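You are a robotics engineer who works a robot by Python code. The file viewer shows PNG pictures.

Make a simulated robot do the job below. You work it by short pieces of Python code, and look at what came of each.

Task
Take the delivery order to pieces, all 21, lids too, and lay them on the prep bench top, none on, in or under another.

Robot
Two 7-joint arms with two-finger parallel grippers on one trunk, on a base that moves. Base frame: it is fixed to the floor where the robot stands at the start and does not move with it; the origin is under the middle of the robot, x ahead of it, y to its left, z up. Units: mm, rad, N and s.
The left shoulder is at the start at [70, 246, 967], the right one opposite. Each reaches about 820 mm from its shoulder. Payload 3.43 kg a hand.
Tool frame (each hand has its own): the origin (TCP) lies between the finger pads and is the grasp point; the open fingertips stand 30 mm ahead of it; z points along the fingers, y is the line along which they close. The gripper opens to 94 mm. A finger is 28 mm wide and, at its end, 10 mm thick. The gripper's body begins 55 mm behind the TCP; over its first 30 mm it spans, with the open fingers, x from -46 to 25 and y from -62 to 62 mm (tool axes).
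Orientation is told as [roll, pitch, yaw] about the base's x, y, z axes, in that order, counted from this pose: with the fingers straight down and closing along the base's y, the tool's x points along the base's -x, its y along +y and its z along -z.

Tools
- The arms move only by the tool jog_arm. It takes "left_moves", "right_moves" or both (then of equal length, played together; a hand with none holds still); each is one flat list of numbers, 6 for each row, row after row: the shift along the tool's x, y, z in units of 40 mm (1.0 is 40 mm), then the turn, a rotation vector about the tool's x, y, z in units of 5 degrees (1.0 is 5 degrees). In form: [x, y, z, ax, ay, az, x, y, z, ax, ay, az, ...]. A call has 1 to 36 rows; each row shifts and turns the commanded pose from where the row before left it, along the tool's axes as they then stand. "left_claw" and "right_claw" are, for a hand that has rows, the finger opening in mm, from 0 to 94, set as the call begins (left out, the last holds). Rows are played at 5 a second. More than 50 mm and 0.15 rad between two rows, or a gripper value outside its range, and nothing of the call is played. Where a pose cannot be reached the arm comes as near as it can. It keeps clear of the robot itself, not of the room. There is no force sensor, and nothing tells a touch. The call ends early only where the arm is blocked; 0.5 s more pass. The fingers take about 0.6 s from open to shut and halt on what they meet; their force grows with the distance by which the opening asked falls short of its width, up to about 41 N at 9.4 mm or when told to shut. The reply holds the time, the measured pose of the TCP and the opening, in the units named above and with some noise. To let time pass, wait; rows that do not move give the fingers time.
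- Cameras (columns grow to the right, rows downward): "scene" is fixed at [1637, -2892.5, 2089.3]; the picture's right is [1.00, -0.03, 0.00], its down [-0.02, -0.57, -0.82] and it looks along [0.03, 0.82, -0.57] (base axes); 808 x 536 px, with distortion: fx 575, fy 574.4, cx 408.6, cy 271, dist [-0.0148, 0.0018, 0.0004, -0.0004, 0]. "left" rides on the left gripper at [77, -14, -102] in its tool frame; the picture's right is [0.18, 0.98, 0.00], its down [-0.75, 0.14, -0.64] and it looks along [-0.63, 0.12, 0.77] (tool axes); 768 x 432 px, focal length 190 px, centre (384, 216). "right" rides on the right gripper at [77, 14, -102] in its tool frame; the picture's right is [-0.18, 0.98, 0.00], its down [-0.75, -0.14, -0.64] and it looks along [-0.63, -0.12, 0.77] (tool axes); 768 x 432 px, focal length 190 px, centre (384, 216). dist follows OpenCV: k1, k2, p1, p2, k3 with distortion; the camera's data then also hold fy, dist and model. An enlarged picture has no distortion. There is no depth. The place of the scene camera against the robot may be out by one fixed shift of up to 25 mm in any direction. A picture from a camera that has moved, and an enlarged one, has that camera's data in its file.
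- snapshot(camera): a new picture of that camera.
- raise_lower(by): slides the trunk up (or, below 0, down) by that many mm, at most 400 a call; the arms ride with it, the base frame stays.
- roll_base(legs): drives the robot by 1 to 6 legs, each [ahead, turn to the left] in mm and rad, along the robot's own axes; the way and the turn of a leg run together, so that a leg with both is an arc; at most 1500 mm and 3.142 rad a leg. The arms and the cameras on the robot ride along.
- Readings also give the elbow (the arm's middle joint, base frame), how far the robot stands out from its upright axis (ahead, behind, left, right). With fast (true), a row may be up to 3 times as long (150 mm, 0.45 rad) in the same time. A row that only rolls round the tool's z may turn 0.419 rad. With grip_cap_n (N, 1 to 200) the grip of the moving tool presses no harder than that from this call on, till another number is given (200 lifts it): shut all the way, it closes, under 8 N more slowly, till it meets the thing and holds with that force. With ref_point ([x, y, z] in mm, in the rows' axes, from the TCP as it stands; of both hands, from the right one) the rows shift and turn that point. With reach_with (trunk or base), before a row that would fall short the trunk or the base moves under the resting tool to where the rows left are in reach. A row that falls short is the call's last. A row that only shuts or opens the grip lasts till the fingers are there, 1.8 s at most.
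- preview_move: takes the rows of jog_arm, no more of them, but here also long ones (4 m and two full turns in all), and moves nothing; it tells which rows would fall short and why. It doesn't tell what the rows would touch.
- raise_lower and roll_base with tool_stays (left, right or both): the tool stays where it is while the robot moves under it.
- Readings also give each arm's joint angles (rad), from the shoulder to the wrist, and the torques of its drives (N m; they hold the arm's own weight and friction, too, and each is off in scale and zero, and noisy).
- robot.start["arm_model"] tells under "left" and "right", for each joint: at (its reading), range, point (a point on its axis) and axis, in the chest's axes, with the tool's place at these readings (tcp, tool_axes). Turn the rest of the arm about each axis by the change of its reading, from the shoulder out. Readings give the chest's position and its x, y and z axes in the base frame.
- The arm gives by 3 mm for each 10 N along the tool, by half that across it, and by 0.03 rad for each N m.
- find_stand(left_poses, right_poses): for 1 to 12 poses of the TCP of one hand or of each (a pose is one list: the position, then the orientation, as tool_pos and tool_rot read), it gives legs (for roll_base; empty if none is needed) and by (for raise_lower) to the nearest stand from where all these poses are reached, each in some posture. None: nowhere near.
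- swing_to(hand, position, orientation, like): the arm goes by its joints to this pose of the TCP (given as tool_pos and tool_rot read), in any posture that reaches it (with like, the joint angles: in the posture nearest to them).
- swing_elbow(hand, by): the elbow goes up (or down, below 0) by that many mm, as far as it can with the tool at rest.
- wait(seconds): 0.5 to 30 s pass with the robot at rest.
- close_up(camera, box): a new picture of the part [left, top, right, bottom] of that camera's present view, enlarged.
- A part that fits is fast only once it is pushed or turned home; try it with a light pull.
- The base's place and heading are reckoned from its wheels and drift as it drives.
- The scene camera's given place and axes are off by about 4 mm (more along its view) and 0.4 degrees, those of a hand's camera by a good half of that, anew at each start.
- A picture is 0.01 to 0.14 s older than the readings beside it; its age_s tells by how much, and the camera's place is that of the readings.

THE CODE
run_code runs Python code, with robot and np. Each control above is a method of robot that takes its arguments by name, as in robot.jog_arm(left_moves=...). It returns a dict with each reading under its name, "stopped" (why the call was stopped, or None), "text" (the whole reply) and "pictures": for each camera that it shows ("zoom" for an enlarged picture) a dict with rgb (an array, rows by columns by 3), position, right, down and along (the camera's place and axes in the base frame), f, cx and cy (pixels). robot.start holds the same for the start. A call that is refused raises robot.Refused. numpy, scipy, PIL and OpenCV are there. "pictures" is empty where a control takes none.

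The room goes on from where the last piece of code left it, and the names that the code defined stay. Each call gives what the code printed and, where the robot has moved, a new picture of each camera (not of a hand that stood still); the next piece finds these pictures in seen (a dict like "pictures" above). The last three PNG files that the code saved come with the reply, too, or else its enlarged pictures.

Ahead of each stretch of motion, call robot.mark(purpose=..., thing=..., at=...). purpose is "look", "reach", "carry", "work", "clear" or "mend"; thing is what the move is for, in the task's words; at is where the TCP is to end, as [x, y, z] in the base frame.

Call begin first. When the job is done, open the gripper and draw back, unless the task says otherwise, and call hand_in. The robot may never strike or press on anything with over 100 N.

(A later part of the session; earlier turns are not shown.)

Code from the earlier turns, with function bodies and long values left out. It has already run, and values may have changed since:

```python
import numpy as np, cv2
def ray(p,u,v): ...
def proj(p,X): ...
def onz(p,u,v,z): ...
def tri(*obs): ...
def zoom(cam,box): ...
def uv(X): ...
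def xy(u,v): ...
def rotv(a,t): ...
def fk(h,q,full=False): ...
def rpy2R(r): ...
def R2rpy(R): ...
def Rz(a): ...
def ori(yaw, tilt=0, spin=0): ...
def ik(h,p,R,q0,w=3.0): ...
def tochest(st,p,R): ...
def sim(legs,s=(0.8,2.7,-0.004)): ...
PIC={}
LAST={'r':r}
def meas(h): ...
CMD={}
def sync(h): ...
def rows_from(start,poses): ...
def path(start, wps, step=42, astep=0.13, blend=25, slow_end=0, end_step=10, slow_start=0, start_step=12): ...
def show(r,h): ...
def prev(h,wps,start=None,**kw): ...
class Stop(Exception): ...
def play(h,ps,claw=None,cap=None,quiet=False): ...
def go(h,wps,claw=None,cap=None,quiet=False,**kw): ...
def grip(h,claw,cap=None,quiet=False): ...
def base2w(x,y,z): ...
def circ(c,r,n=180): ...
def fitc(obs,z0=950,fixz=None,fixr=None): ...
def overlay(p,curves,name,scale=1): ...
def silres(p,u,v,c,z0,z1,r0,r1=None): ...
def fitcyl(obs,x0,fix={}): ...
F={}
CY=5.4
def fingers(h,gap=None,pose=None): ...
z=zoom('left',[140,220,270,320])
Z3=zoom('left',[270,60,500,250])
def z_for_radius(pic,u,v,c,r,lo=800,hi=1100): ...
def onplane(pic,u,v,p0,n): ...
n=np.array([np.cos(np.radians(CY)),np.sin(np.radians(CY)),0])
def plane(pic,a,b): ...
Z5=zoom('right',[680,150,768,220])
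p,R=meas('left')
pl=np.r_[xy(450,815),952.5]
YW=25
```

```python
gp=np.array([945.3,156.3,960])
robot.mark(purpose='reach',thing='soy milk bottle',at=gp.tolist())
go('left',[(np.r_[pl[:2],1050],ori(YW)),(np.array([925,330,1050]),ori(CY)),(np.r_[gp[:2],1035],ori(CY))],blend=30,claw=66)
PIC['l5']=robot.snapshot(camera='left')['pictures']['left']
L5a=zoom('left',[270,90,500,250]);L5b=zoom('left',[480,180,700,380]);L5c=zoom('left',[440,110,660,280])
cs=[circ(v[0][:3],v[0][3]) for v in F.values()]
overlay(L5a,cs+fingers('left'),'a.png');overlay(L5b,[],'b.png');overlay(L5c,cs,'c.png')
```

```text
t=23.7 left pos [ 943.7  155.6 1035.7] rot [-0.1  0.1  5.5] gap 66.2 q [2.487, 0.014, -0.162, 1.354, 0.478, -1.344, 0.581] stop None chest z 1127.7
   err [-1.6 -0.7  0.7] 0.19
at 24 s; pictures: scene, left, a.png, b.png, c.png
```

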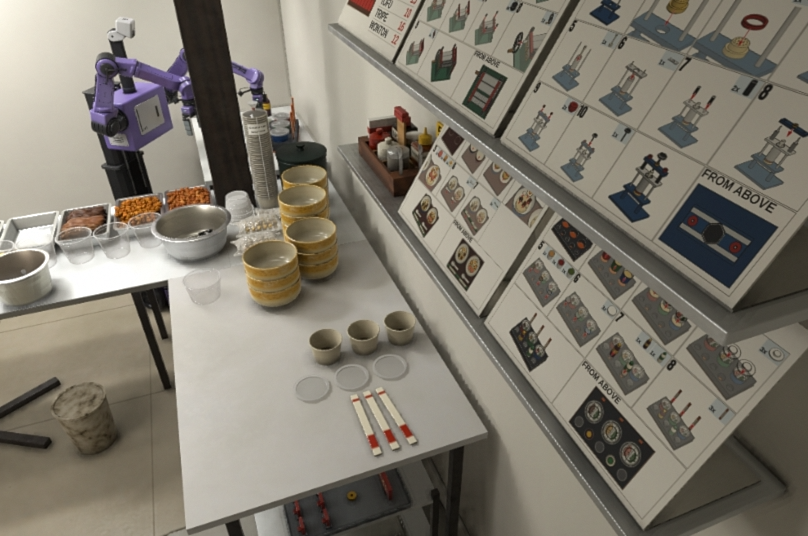

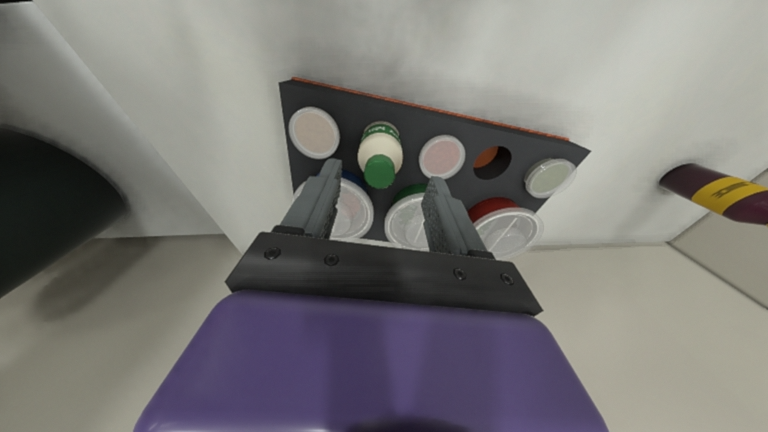

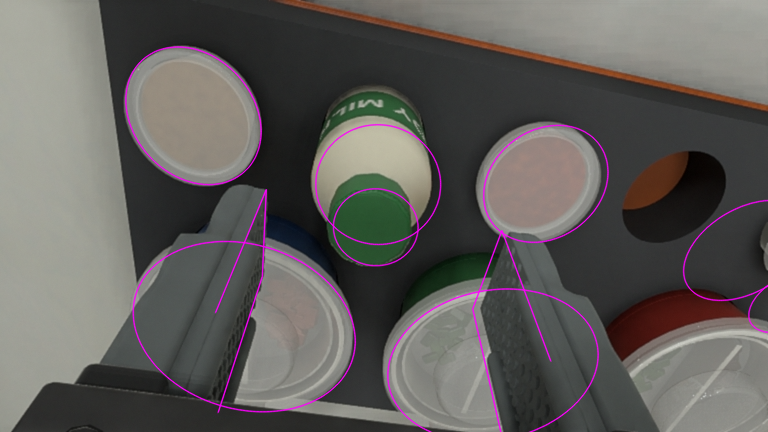

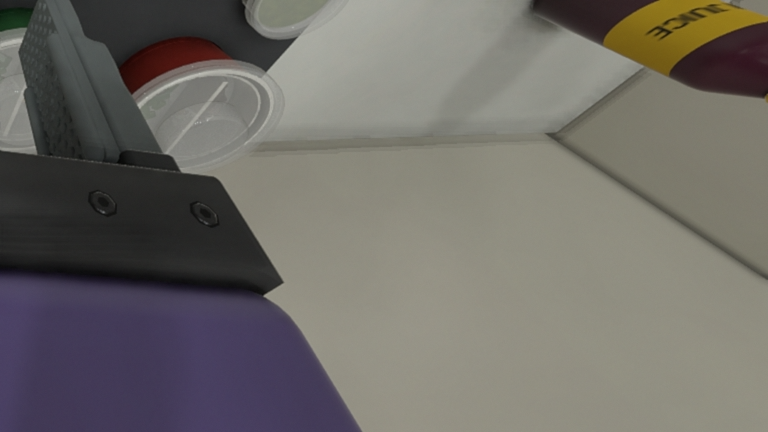

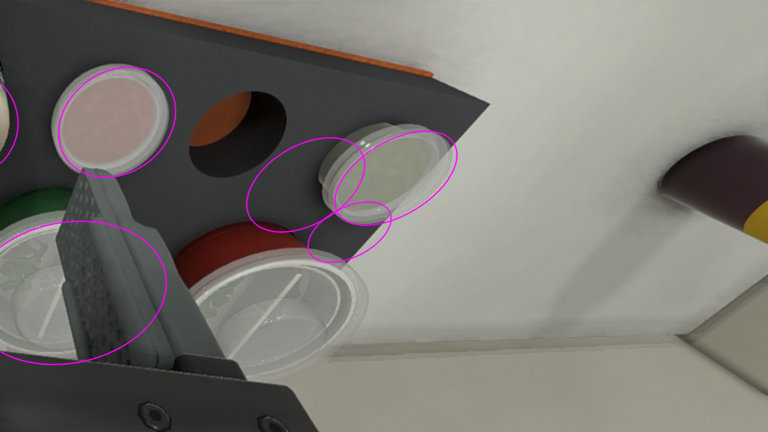

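```python
gp=np.array([945.5,155.5,960])
robot.mark(purpose='reach',thing='soy milk bottle',at=gp.tolist())
go('left',[(gp,ori(CY))],step=30)
grip('left',30,cap=20)
zg=meas('left')[0][2]
assert 42<LAST['r']['left_finger_gap']<48
pl=np.r_[xy(385,880),zg-9.6];YW=35
robot.mark(purpose='carry',thing='soy milk bottle',at=pl.tolist())
go('left',[(gp+[0,0,95],ori(CY)),(np.array([860,380,1055]),ori(15)),(np.r_[pl[:2],1040],ori(YW)),(pl,ori(YW))],blend=35,start_step=8,slow_start=8,end_step=6,slow_end=8)
Z6=zoom('left',[270,60,500,250])
```

```text
t=25.0 left pos [946.1 155.5 961.8] rot [-0.3  0.   5.5] gap 66.2 q [2.367, 0.017, -0.155, 1.393, 0.435, -1.152, 0.504] stop None chest z 1127.7
   err [0.6 0.  1.8] 0.36
t=26.4 left pos [945.9 155.  961.5] rot [-0.3 -0.1  5.4] gap 45.3 q [2.368, 0.017, -0.155, 1.396, 0.433, -1.145, 0.501] stop None chest z 1127.7
   err [ 0.4 -0.5  1.5] 0.31
t=31.4 left pos [795.5 680.  952.5] rot [ 0.1 -0.1 34.7] gap 45.4 q [2.585, 0.834, -0.958, 1.075, 0.443, -1.3, 0.047] stop None chest z 1125.7
   err [1.  1.2 0.6] 0.29
at 31 s; pictures: scene, left, 073_zoom.png
```

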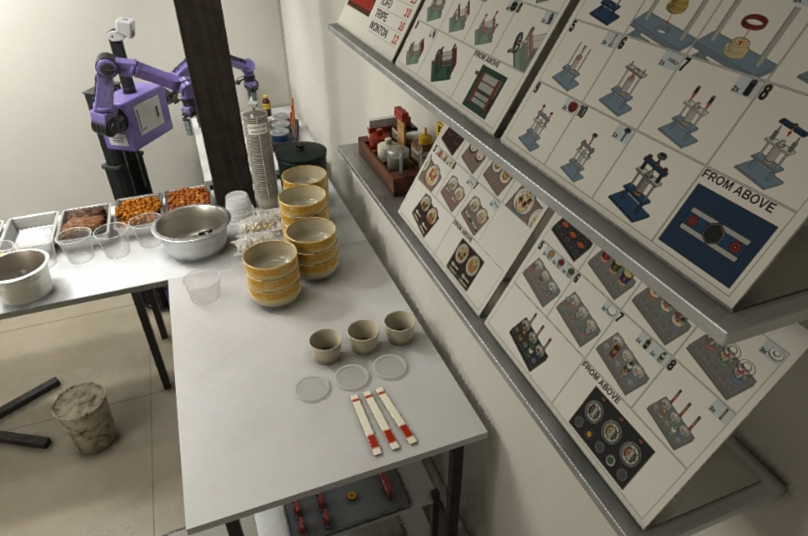

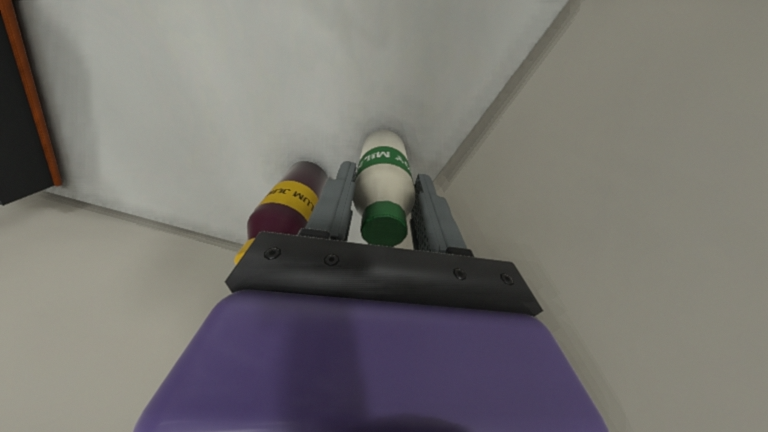

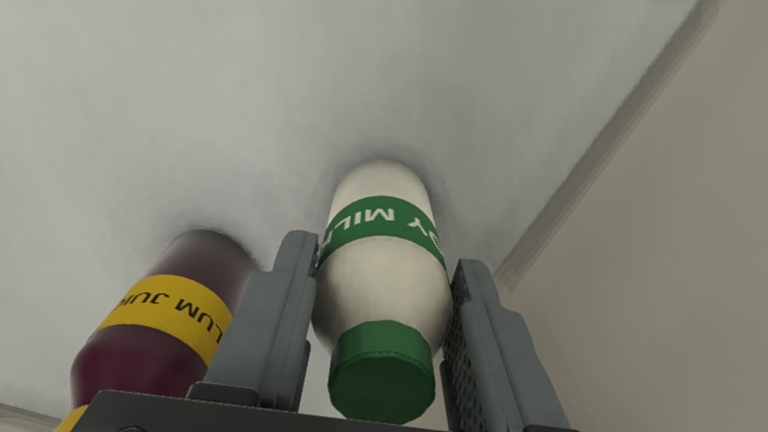

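```python
PIC['l6']=seen['left']
L3s=z
Rs=zoom('right',[600,270,768,335]);Ss=zoom('scene',[265,88,315,150])
overlay(L3s,[],'a.png');overlay(Rs,[],'b.png');overlay(Ss,[],'c.png')
```

```text
at 31 s; pictures: a.png, b.png, c.png
```

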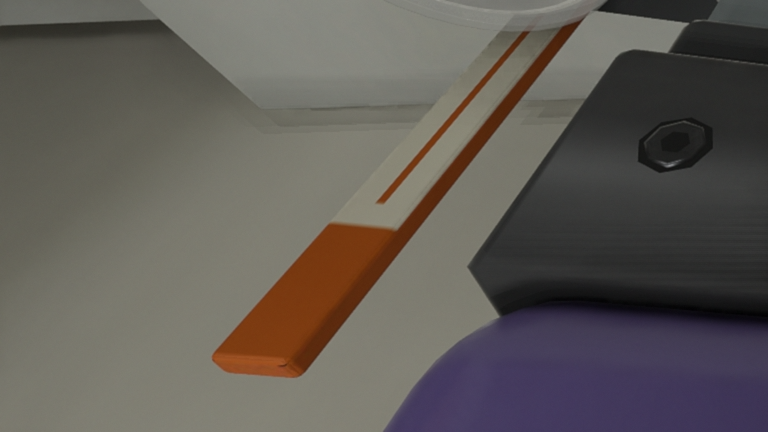

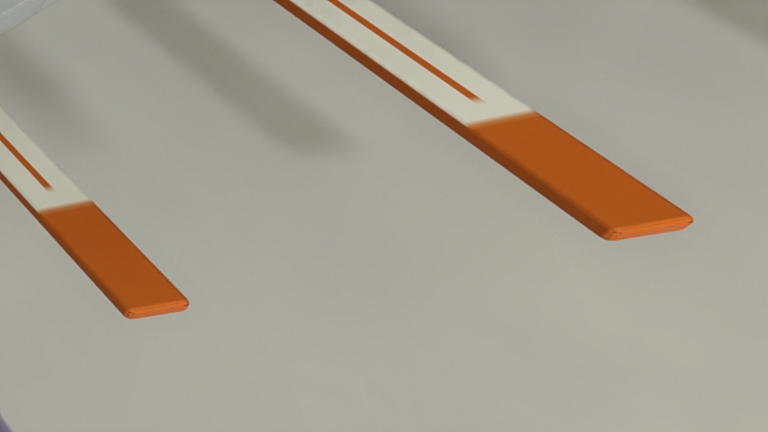

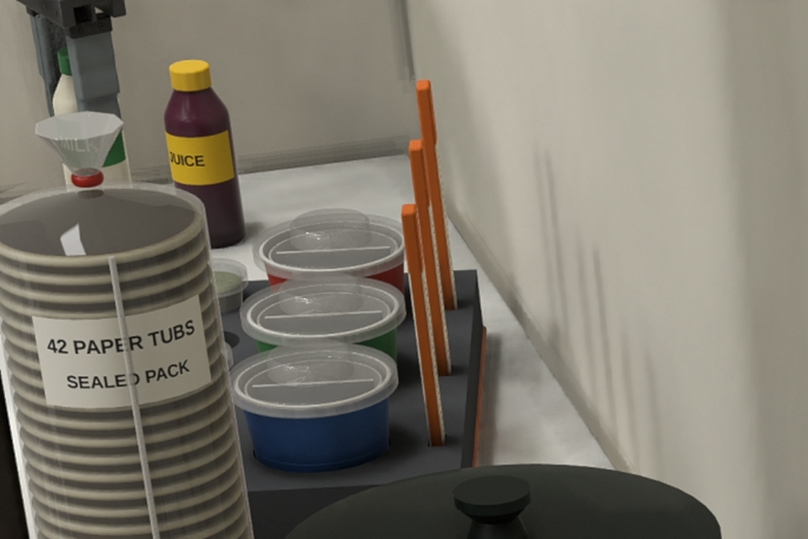

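```python
print('top',tri((L3s,258,367),(Rs,157,311)))
print('band -y',tri((L3s,329,223),(Rs,40,213)),'band +y',tri((L3s,395,230),(Rs,92,201)))
print('line end',tri((L3s,380,203),(Rs,52,190)))
t3=tri((L3s,258,367),(Rs,157,311))[0]
print('stick2 top',onplane(Rs,648,230,t3,n),'band',onplane(Rs,467,127,t3-3*n,n),onplane(Rs,535,112,t3-3*n,n))
print('scene tops',[onz(Ss,u,v,t3[2]) for u,v in[(408,207),(416,143),(423,83)]])
print('scene feet',[onz(Ss,u,v,900) for u,v in[(437,444),(444,373),(450,307)]])
print('scene bottle cap',onz(Ss,189,66,979))
```

```text
top (array([1110.2,  122.2, 1048.9]), [1.2, 1.2])
band -y (array([1106.6,  113.7, 1012. ]), [1.1, 1.1]) band +y (array([1105. ,  130.3, 1011.9]), [0.8, 0.8])
line end (array([1104.7,  122.3, 1005.2]), [1.2, 1.2])
stick2 top [1098.9  242.5 1050.5] band [1096.6  234.3 1013.2] [1095.   251.1 1012.9]
scene tops [array([1105.7,  101.5, 1048.9]), array([1094.5,  219.9, 1048.9]), array([1083.1,  338. , 1048.9])]
scene feet [array([1107.6,   93. ,  900. ]), array([1096.1,  213.9,  900. ]), array([1084.5,  333.4,  900. ])]
scene bottle cap [876.9 597.5 979. ]
at 31 s; pictures: none, as the robot has not moved
```

```python
nv=np.array([np.cos(np.radians(CY)),np.sin(np.radians(CY)),0]);lv=np.array([-nv[1],nv[0],0]);ZU=np.array([0,0,1.])
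ST=[np.array([1087.2,362.3,0]),np.array([1098.4,242.4,0]),np.array([1109.6,122.4,0])]
def stand():
    r=LAST['r'];c=r['chest position'];a=r['chest axes'][0];return (c[0],c[1],np.arctan2(a[1],a[0]),c[2])
def simq(h,ps,q=None,every=3):
    q=np.array(LAST['r'][h+'_joint angles']) if q is None else q;mx=0;em=0
    for i,(p,R) in enumerate(ps):
        q2,e=ik(h,*tochest(stand(),p,R),q);mx=max(mx,np.abs(q2-q).max());em=max(em,e);q=q2
        if every and (i%every==0 or i==len(ps)-1):print('  ',i,np.round(p),np.round(q,2).tolist(),round(e,1))
    print('max step',round(mx,2),'max err',round(em,1));return q
TH=50;Rg=ori(CY,TH)
def stick_grasp(i): return ST[i]-20*nv+1040*ZU
def stick_lay(v): return np.r_[xy(215,v),884.5],ori(19.3,TH-90+3)
g=stick_grasp(0);pre=g-55*Rg[:,2]
p0=CMD['left']
ps=path(p0,[(np.r_[p0[0][:2],1060],p0[1]),(np.array([900,450,1090]),ori(15,25)),(pre,Rg),(g,Rg)]);q=simq('left',ps)
pl,Rl=stick_lay(665)
ps=path((g,Rg),[(g+120*ZU,Rg),(g+110*ZU-170*nv,ori(CY+4,TH-35)),(pl+45*ZU,Rl),(pl,Rl)]);q=simq('left',ps,q)
foot=Rg.T@(ST[0]+860*ZU-g)
print([np.round(p+R@foot).tolist() for p,R in ps])
g3=stick_grasp(2)
ps=path((pl,Rl),[(pl+70*ZU,Rl),(g3-200*nv+30*ZU,ori(CY,20)),(g3-55*Rg[:,2],Rg),(g3,Rg),(g3+120*ZU,Rg)]);q=simq('left',ps,q)
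```

```text
0 [795. 679. 971.] [2.62, 0.81, -0.98, 1.08, 0.45, -1.34, 0.07] 0.0
   3 [ 804.  658. 1063.] [2.74, 0.66, -1.03, 1.1, 0.49, -1.49, 0.13] 0.0
   6 [ 854.  550. 1077.] [2.84, 0.36, -0.91, 1.52, 0.43, -1.08, -0.03] 0.0
   9 [ 908.  445. 1089.] [2.87, 0.19, -0.72, 1.73, 0.4, -0.74, -0.14] 0.0
   12 [1003.  373. 1078.] [2.77, 0.27, -0.47, 1.71, 0.34, -0.23, -0.34] 0.0
   15 [1067.  360. 1040.] [2.54, 0.37, -0.34, 1.5, 0.3, -0.11, -0.39] 0.0
max step 0.17 max err 0.0
   0 [1067.  360. 1059.] [2.57, 0.35, -0.36, 1.49, 0.32, -0.16, -0.37] 0.0
   3 [1054.  359. 1158.] [2.69, 0.22, -0.46, 1.41, 0.38, -0.49, -0.18] 0.0
   6 [ 951.  349. 1153.] [2.84, 0.08, -0.55, 1.57, 0.44, -0.97, 0.07] 0.0
   9 [ 860.  359. 1107.] [2.88, 0.08, -0.6, 1.7, 0.47, -1.29, 0.2] 0.0
   12 [ 783.  389. 1018.] [2.77, 0.21, -0.68, 1.8, 0.47, -1.43, 0.22] 0.0
   15 [709. 418. 928.] [2.53, 0.4, -0.71, 1.79, 0.45, -1.53, 0.24] 0.0
   17 [705. 420. 884.] [2.43, 0.46, -0.66, 1.77, 0.42, -1.42, 0.19] 0.0
max step 0.16 max err 0.0
[[1087.0, 362.0, 879.0], [1087.0, 362.0, 913.0], [1087.0, 362.0, 954.0], [1066.0, 360.0, 977.0], [1010.0, 354.0, 976.0], [953.0, 348.0, 977.0], [897.0, 341.0, 981.0], [842.0, 334.0, 987.0], [792.0, 332.0, 982.0], [749.0, 335.0, 966.0], [708.0, 339.0, 951.0], [669.0, 342.0, 938.0], [632.0, 346.0, 927.0], [598.0, 351.0, 917.0], [566.0, 355.0, 908.0], [540.0, 359.0, 899.0], [536.0, 361.0, 871.0], [536.0, 361.0, 855.0]]
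   0 [705. 420. 904.] [2.48, 0.44, -0.69, 1.78, 0.43, -1.46, 0.21] 0.0
   3 [737. 365. 974.] [2.69, 0.22, -0.64, 1.9, 0.49, -1.45, 0.27] 0.0
   6 [ 797.  263. 1011.] [2.81, 0.0, -0.42, 1.97, 0.53, -1.21, 0.31] 0.0
   9 [ 856.  161. 1048.] [2.85, -0.21, -0.22, 1.91, 0.57, -0.98, 0.37] 0.0
   12 [ 938.  106. 1072.] [2.75, -0.35, -0.2, 1.74, 0.53, -0.68, 0.35] 0.0
   15 [1051.  117. 1069.] [2.47, -0.34, -0.34, 1.52, 0.45, -0.25, 0.24] 0.0
   18 [1090.  121. 1113.] [2.4, -0.28, -0.41, 1.28, 0.46, -0.45, 0.31] 0.0
   20 [1090.  121. 1160.] [2.44, -0.27, -0.42, 1.21, 0.47, -0.58, 0.35] 0.0
max step 0.15 max err 0.0
at 31 s; pictures: none, as the robot has not moved
```

```python
TH=47;Rg=ori(CY,TH)
def stick_lay(v): return np.r_[xy(215,v),884.5],ori(19.3,-40)
g=stick_grasp(0);pre=g-50*Rg[:,2]
p0=CMD['left']
w=[(np.r_[p0[0][:2],1050],p0[1]),(np.array([900,450,1085]),ori(15,25)),(pre,Rg)]
print(prev('left',w+[(g,Rg),(g+120*ZU,Rg)]))
robot.mark(purpose='clear',thing='soy milk bottle',at=w[0][0].tolist())
grip('left',62)
robot.mark(purpose='reach',thing='chopsticks',at=g.tolist())
go('left',w,blend=30)
PIC['l7']=robot.snapshot(camera='left')['pictures']['left']
L7=zoom('left',[290,110,490,260])
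def stickmodel(s):
    return [np.array([s+a*3.5*nv+b*9*lv+z*ZU for a,b,z in[(-1,-1,900),(-1,-1,1048),(-1,1,1048),(-1,1,900)]]),np.array([s-3.5*nv+b*9*lv+1012*ZU for b in(-1,1)])]
overlay(L7,stickmodel(ST[0])+fingers('left'),'a.png',1.5)
Ss=zoom('scene',[245,60,325,150]);overlay(Ss,[],'b.png')
```

```text
('every row is in reach', 18)
t=32.2 left pos [795.1 680.8 951.9] rot [ 0.1  0.1 34.7] gap 62.5 q [2.581, 0.838, -0.956, 1.072, 0.443, -1.302, 0.047] stop None chest z 1125.6
   err [0.6 2.  0. ] 0.29
t=35.4 left pos [1030.1  358.8 1075.6] rot [ -0.1 -47.1   5.4] gap 62.5 q [2.684, 0.264, -0.44, 1.628, 0.482, -0.222, -0.468] stop None chest z 1126.5
   err [-0.8  1.8  1.5] 0.16
at 35 s; pictures: scene, left, a.png, b.png
```

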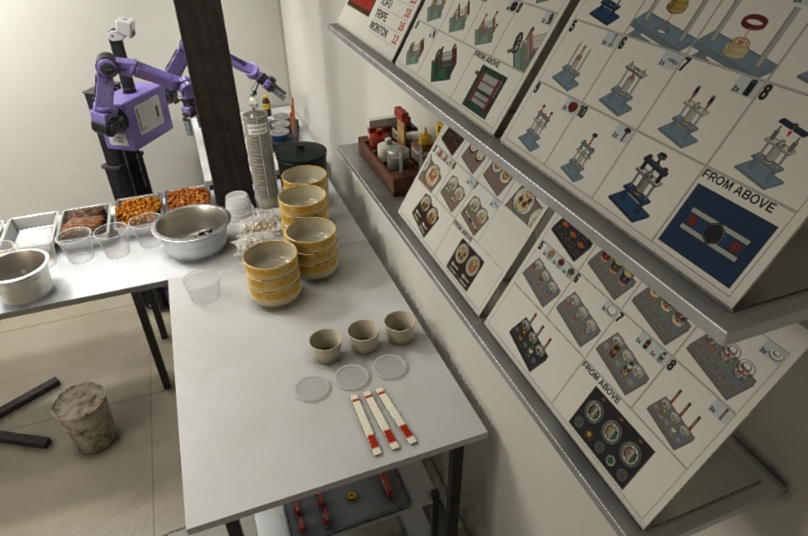

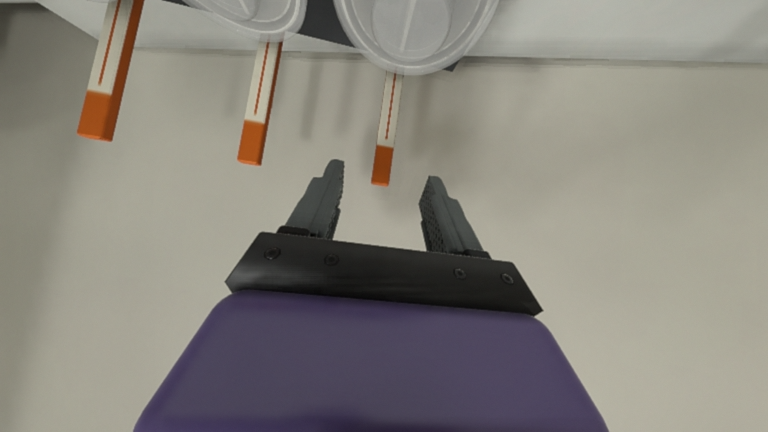

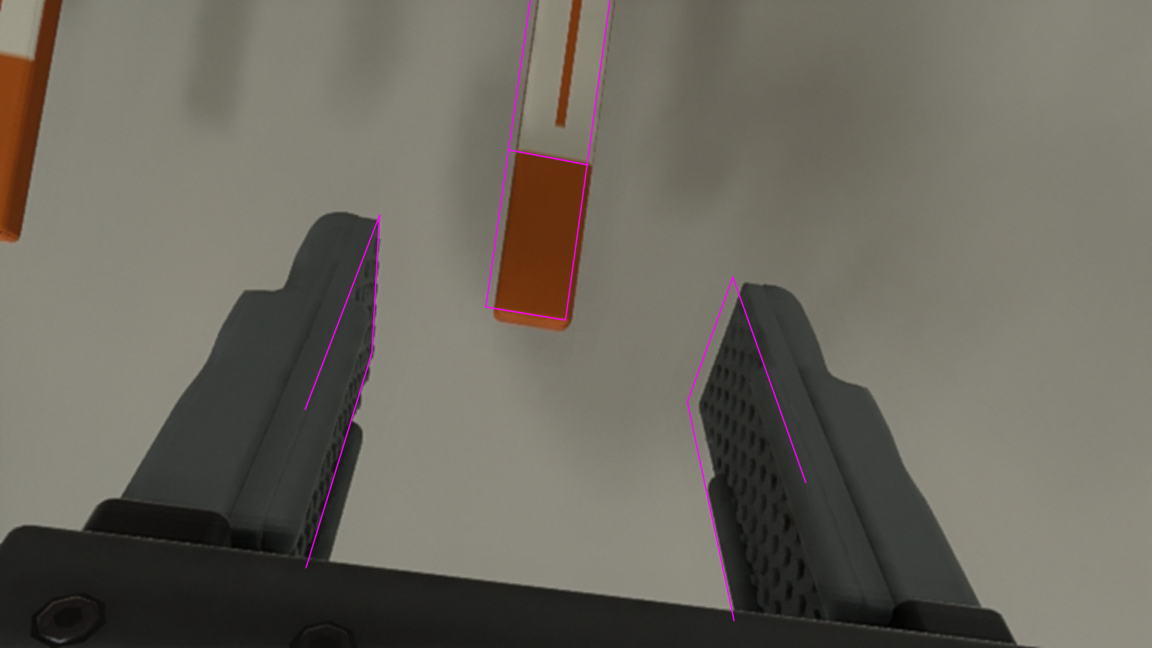

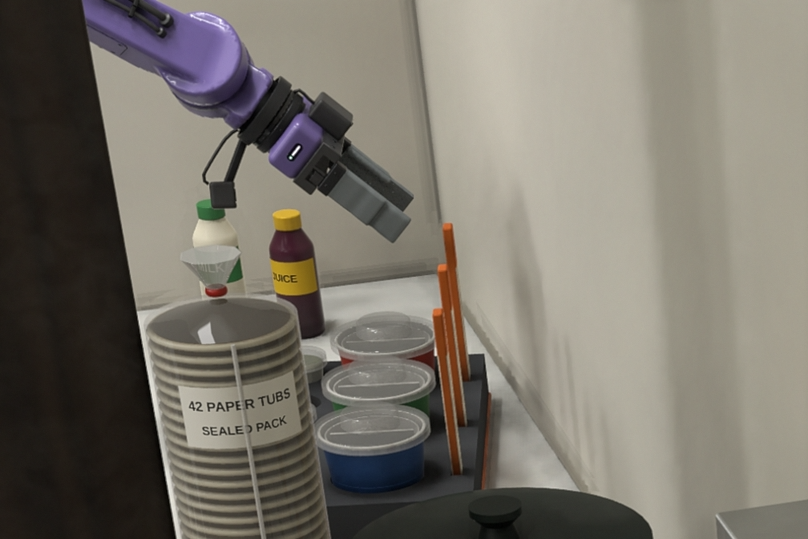

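```python
L7b=zoom('left',[60,40,290,180]);overlay(L7b,stickmodel(ST[1])+stickmodel(ST[2]),'a.png',1.5)
robot.mark(purpose='reach',thing='chopsticks',at=g.tolist())
go('left',[(g,Rg)],step=22,claw=40)
grip('left',5,cap=20)
Sg=zoom('scene',[265,80,315,140]);overlay(Sg,[],'b.png')
assert 14<LAST['r']['left_finger_gap']<21
pl,Rl=stick_lay(665)
robot.mark(purpose='carry',thing='chopsticks',at=pl.tolist())
go('left',[(g+122*ZU,Rg)],start_step=8,slow_start=8,step=35,end_step=20)
Sh=zoom('scene',[255,55,325,145]);overlay(Sh,[],'c.png')
```

```text
t=36.6 left pos [1067.1  361.3 1040.9] rot [ -0.2 -47.    5.5] gap 40.1 q [2.515, 0.323, -0.387, 1.457, 0.483, -0.22, -0.459] stop None chest z 1126.5
   err [-0.2  0.9  0.9] 0.12
t=38.1 left pos [1066.9  361.5 1041.4] rot [ -0.3 -47.4   5.5] gap 17.2 q [2.52, 0.328, -0.384, 1.464, 0.478, -0.208, -0.466] stop None chest z 1126.5
   err [-0.4  1.1  1.4] 0.49
t=39.9 left pos [1065.1  361.5 1162. ] rot [ -0.3 -47.3   5.5] gap 17.2 q [2.625, 0.175, -0.527, 1.339, 0.593, -0.557, -0.283] stop None chest z 1126.2
   err [-2.2  1.1  0. ] 0.35
at 40 s; pictures: scene, left, a.png, b.png, c.png
```

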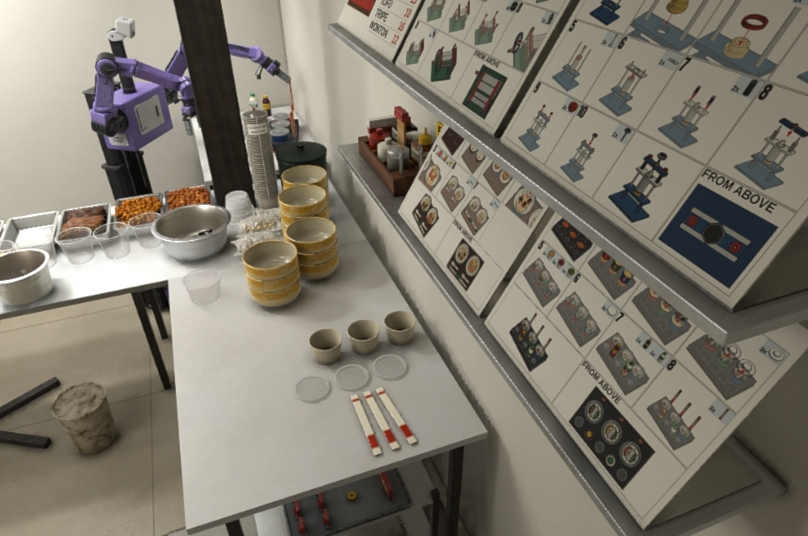

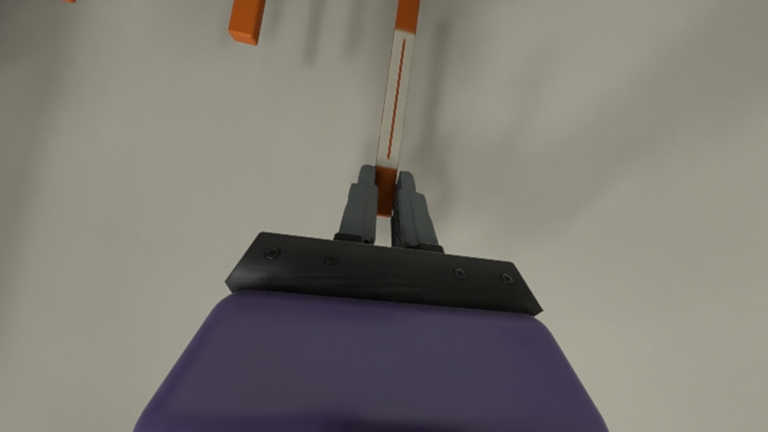

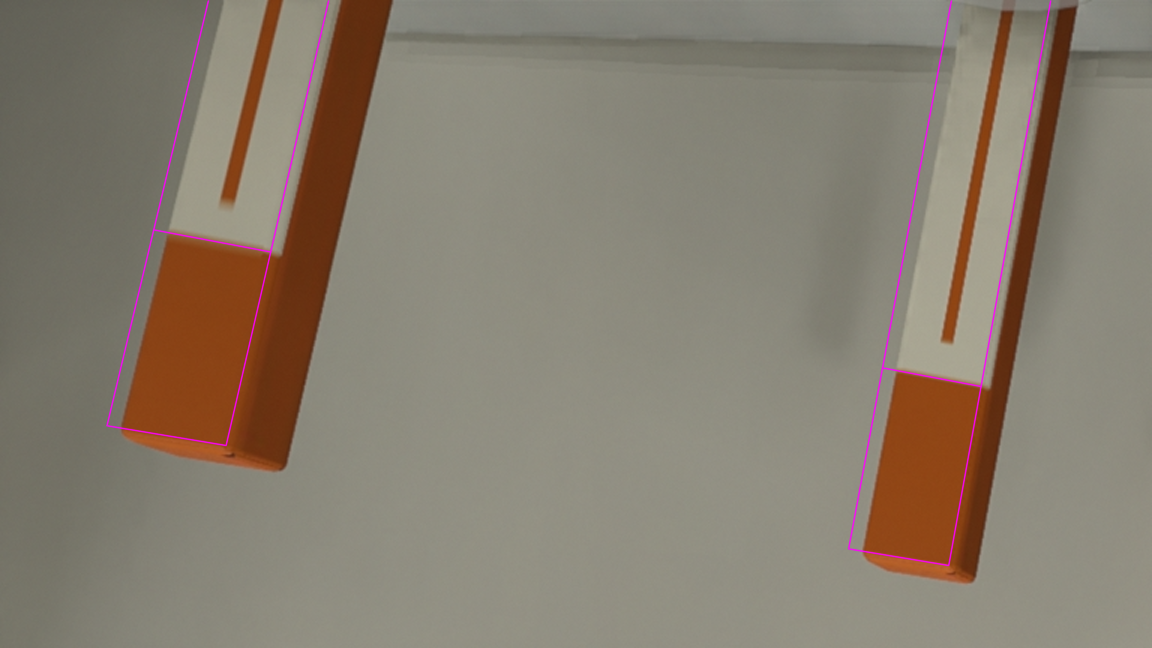

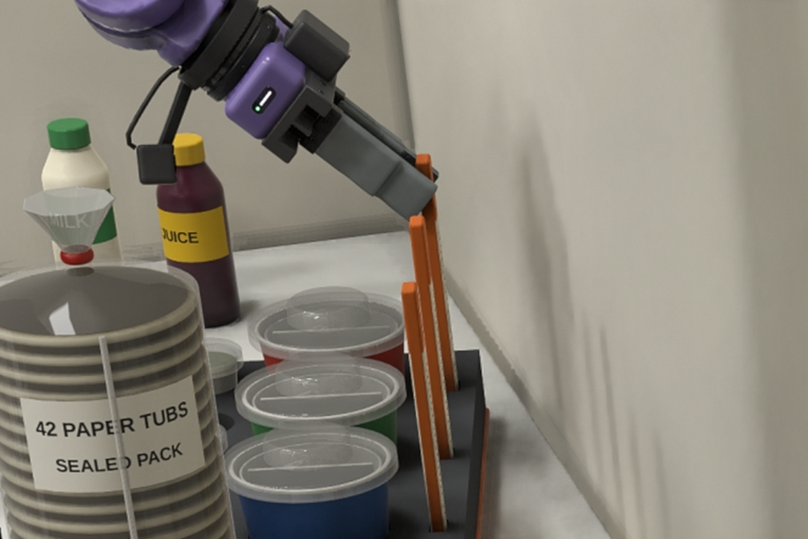

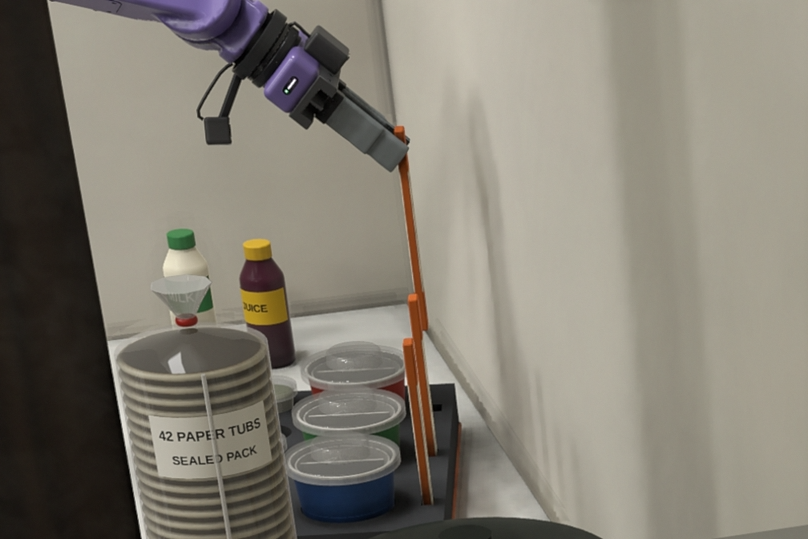

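```python
print([onplane(Sh,u,v,[0,338,0],np.array([0,1.,0])) for u,v in[(399,127),(425,331)]])
ST[1][1]=244;ST[2][1]=124.2
def stick_carry(g,v):
    pl,Rl=stick_lay(v)
    return [(g+112*ZU-170*nv,ori(CY+4,TH-35)),(pl+45*ZU,Rl),(pl,Rl)]
w=stick_carry(g,665);print(prev('left',w))
go('left',w,blend=30,end_step=5,slow_end=8,start_step=20)
print(LAST['r']['left_joint torques'])
A1=zoom('left',[300,0,480,230]);A2=zoom('left',[320,150,448,230])
```

```text
[array([1079.7,  338. , 1167.9]), array([1081.7,  338. ,  975.3])]
('every row is in reach', 15)
t=43.6 left pos [705.2 418.5 884.4] rot [-0.5 40.2 18.9] gap 17.2 q [2.351, 0.419, -0.679, 1.724, 0.534, -1.503, 0.157] stop None chest z 1125.0
   err [ 0.1 -1.2 -0.1] 0.43
[11.58, -7.74, -2.49, -2.79, -0.21, -0.13, -0.02]
at 44 s; pictures: scene, left, 093_zoom.png, 094_zoom.png
```

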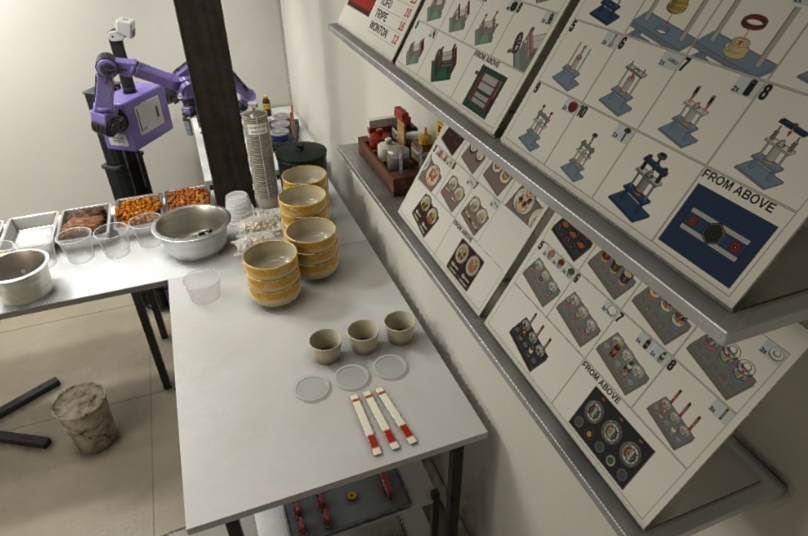

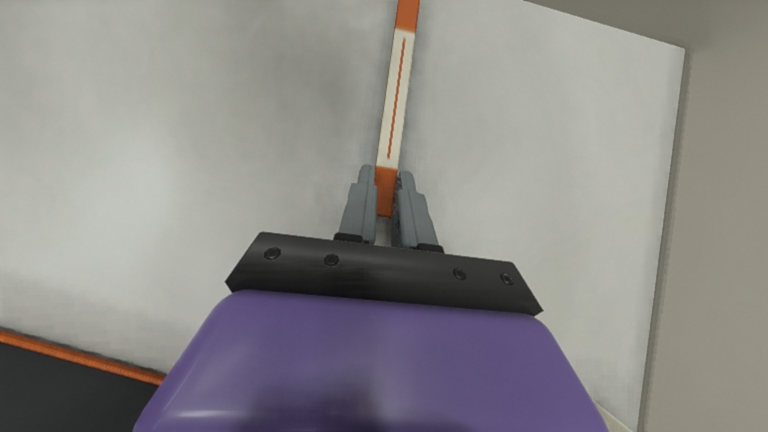

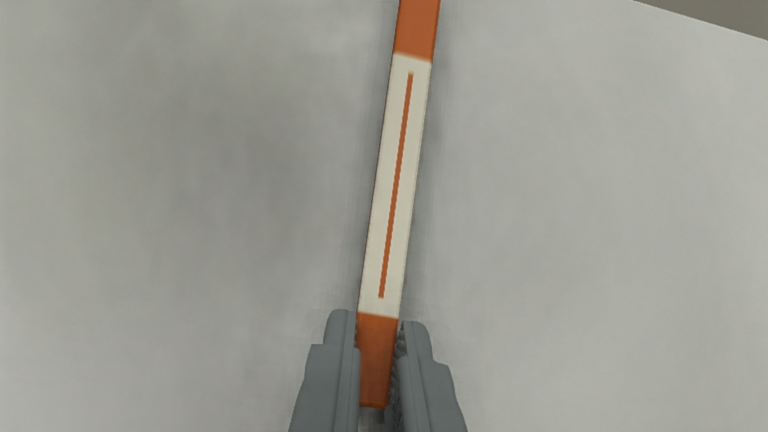

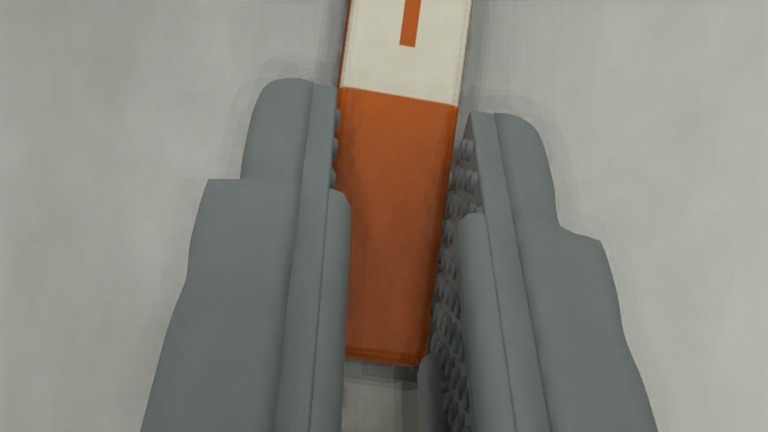

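```python
PIC['l8']=seen['left']
robot.mark(purpose='clear',thing='chopsticks',at=(pl+70*ZU).tolist())
grip('left',40)
A3=zoom('left',[320,150,448,230]);A4=zoom('left',[300,0,480,230])
g=stick_grasp(1)
def stick_reach(g):
    p,R=CMD['left']
    return [(p+75*ZU,R),(g-210*nv+25*ZU,ori(CY+3,10)),(g-55*Rg[:,2],Rg),(g,Rg)]
w=stick_reach(g);print(prev('left',w+[(g+120*ZU,Rg)]))
robot.mark(purpose='reach',thing='chopsticks',at=g.tolist())
go('left',w,blend=30,end_step=8,slow_end=10)
A5=zoom('left',[290,110,490,260]);overlay(A3,[],'a.png');overlay(A4,[],'b.png');overlay(A5,stickmodel(ST[1])+fingers('left'),'c.png')
```

```text
t=44.1 left pos [705.4 418.4 884. ] rot [ 0.1 40.  19.3] gap 40.3 q [2.349, 0.414, -0.679, 1.726, 0.532, -1.497, 0.162] stop None chest z 1124.9
   err [ 0.3 -1.3 -0.5] 0.11
('every row is in reach', 20)
t=48.2 left pos [1078.6  243.  1041.6] rot [ -0.3 -47.2   5.7] gap 40.3 q [2.419, 0.01, -0.363, 1.461, 0.543, -0.215, -0.19] stop None chest z 1127.0
   err [0.1 0.9 1.6] 0.29
at 48 s; pictures: scene, left, a.png, b.png, c.png
```

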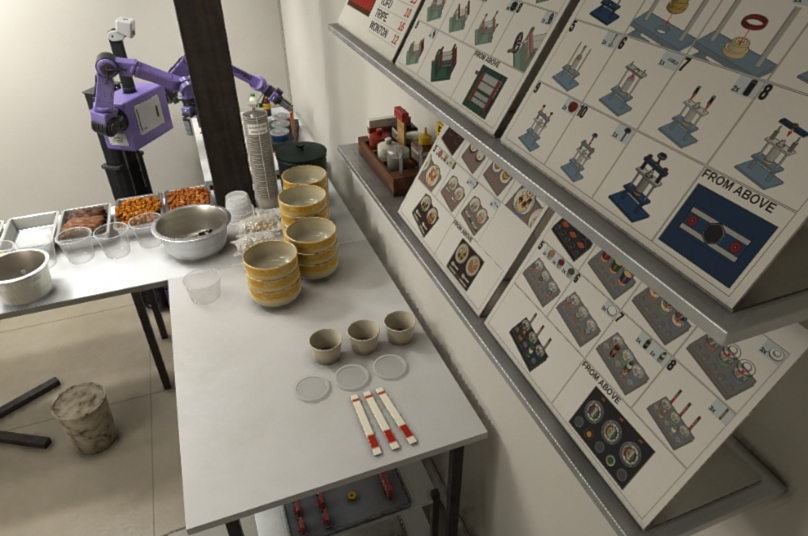

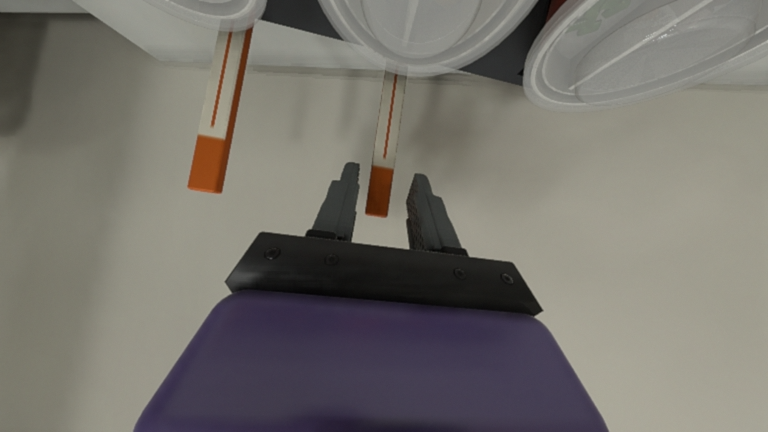

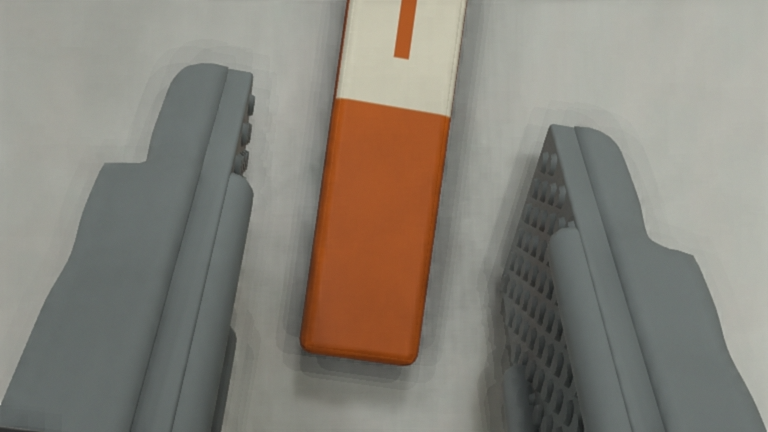

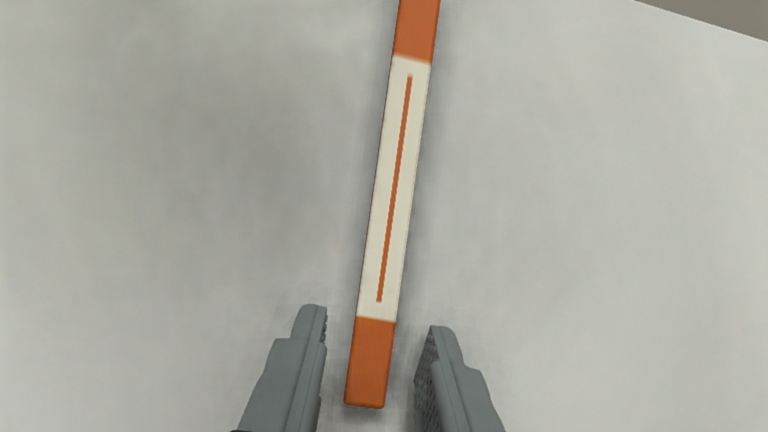

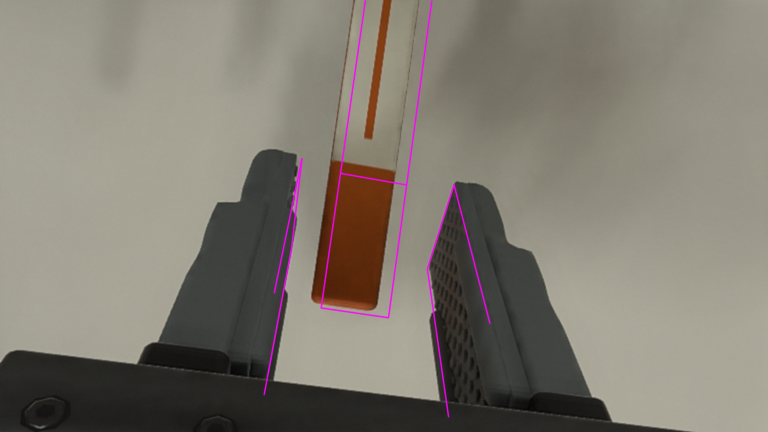

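```python
def do_stick(g,v):
    grip('left',5,cap=20)
    assert 14<LAST['r']['left_finger_gap']<21
    pl,Rl=stick_lay(v)
    robot.mark(purpose='carry',thing='chopsticks',at=pl.tolist())
    go('left',[(g+128*ZU,Rg)]+stick_carry(g,v),blend=25,start_step=8,slow_start=8,end_step=5,slow_end=8)
    assert 14<LAST['r']['left_finger_gap']<21
    robot.mark(purpose='clear',thing='chopsticks',at=(pl+75*ZU).tolist())
    grip('left',38)
    return robot.snapshot(camera='left')['pictures']['left']
B1=do_stick(g,615)
g=stick_grasp(2)-1.5*lv
w=stick_reach(g);print(prev('left',w+[(g+128*ZU,Rg)]))
robot.mark(purpose='reach',thing='chopsticks',at=g.tolist())
go('left',w,blend=30,end_step=8,slow_end=10)
A5=zoom('left',[290,110,490,260]);overlay(B1,[],'a.png');overlay(A5,stickmodel(ST[2])+fingers('left'),'c.png')
```

```text
t=49.7 left pos [1078.5  243.1 1041.3] rot [ -0.3 -47.2   5.7] gap 17.0 q [2.417, 0.012, -0.361, 1.459, 0.541, -0.215, -0.19] stop None chest z 1127.0
   err [0.  1.  1.3] 0.29
t=54.4 left pos [723.3 376.3 884.3] rot [-0.1 40.2 18.9] gap 17.0 q [2.325, 0.337, -0.597, 1.742, 0.602, -1.508, 0.223] stop None chest z 1126.5
   err [ 1.6  3.8 -0.2] 0.42
t=54.9 left pos [721.7 374.6 884.2] rot [-0.3 39.8 18.8] gap 38.2 q [2.327, 0.337, -0.597, 1.749, 0.6, -1.494, 0.216] stop None chest z 1126.5
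   err [ 0.   2.1 -0.3] 0.43
('every row is in reach', 21)
t=59.2 left pos [1090.5  120.3 1040.4] rot [ -0.5 -47.2   5.5] gap 38.2 q [2.313, -0.216, -0.321, 1.3, 0.262, -0.333, 0.4] stop None chest z 1126.5
   err [ 0.7 -0.5  0.4] 0.47
at 59 s; pictures: scene, left, a.png, c.png
```

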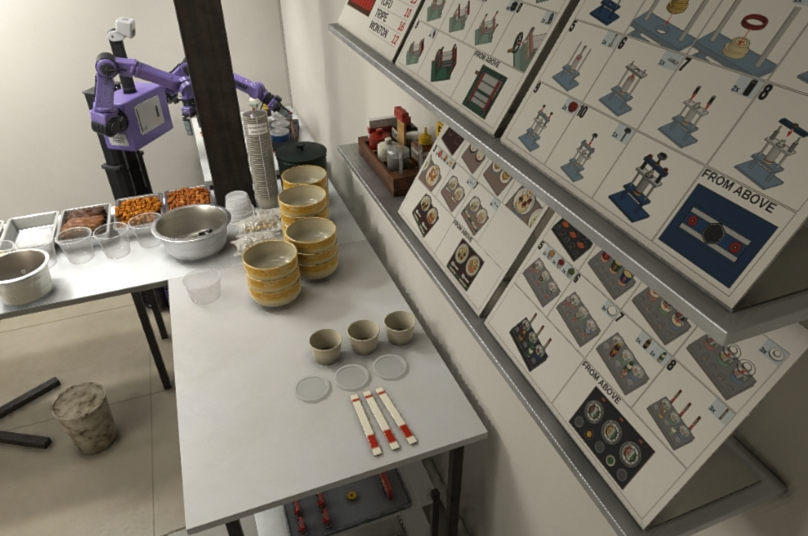

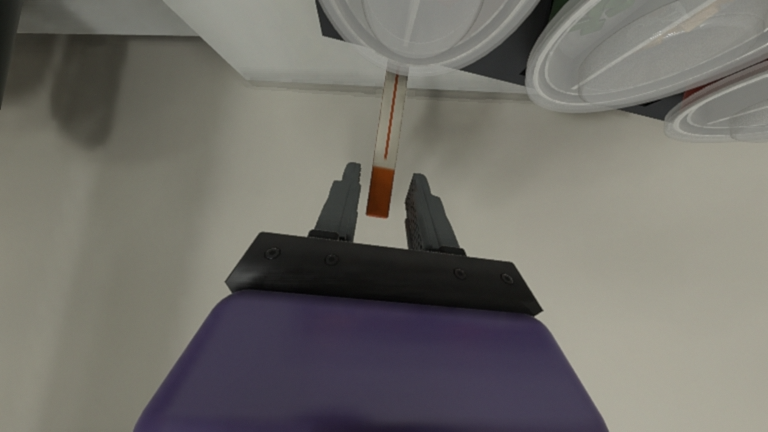

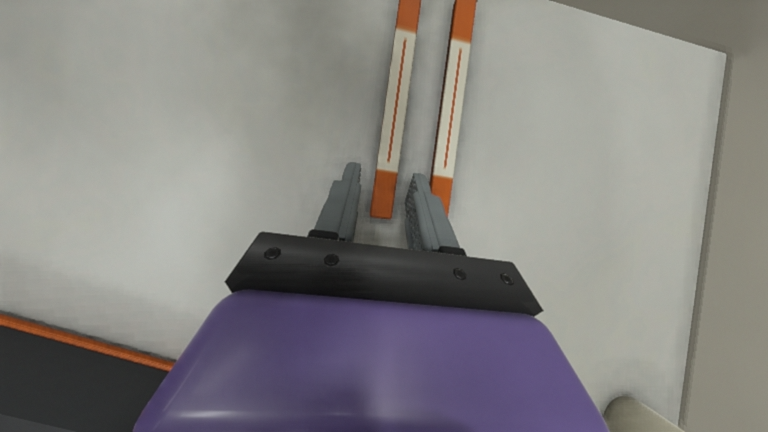

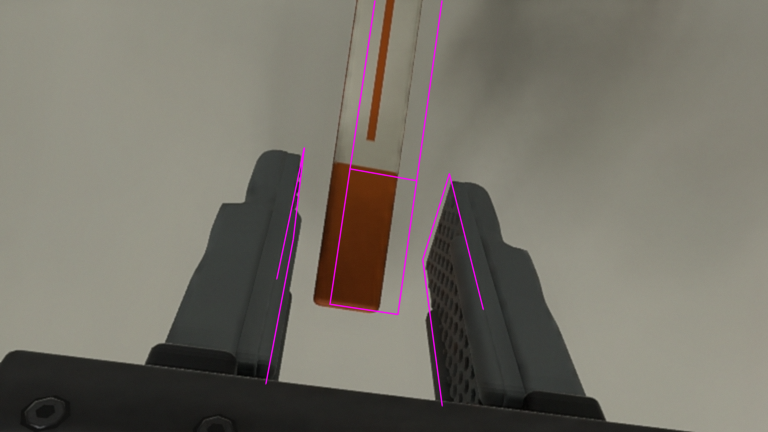

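```python
B2=do_stick(g,565)
CUP=[np.array([925.5,375.5,0]),np.array([938.8,228.3,0]),np.array([952.6,80.6,0])]
p,R=CMD['left'];tp=CUP[0]+975*ZU
robot.mark(purpose='reach',thing='sauce cup lid',at=(CUP[0]+943*ZU).tolist())
go('left',[(p+70*ZU,R),(tp+15*ZU,ori(CY)),(tp,ori(CY))],blend=30,claw=None)
PIC['l9']=robot.snapshot(camera='left')['pictures']['left']
L9=zoom('left',[310,100,460,220]);L9b=zoom('left',[60,20,330,200])
overlay(B2,[],'a.png');overlay(L9,[circ(CUP[0]+z*ZU,26.5) for z in(914,921)],'b.png');overlay(L9b,[circ(CUP[1]+z*ZU,26.5) for z in(914,921)],'c.png')
```

```text
t=60.6 left pos [1090.   120.1 1040.3] rot [ -0.5 -47.3   5.4] gap 17.0 q [2.313, -0.218, -0.321, 1.302, 0.262, -0.33, 0.398] stop None chest z 1126.5
   err [ 0.2 -0.7  0.3] 0.59
t=65.4 left pos [738.9 325.4 883.8] rot [ 0.2 40.2 19.4] gap 17.0 q [2.384, 0.403, -0.415, 1.749, 0.478, -1.492, 0.449] stop None chest z 1126.7
   err [ 0.7  0.1 -0.7] 0.26
t=65.9 left pos [738.8 325.5 883.7] rot [-0.2 39.8 19.3] gap 38.1 q [2.389, 0.403, -0.417, 1.754, 0.475, -1.482, 0.443] stop None chest z 1126.7
   err [ 0.6  0.2 -0.8] 0.23
t=68.5 left pos [927.3 375.6 975.8] rot [0.  0.  5.3] gap 38.1 q [2.515, 0.367, -0.422, 1.44, 0.286, -1.157, 0.159] stop None chest z 1126.7
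   err [1.8 0.1 0.8] 0.07
at 68 s; pictures: scene, left, a.png, b.png, c.png
```

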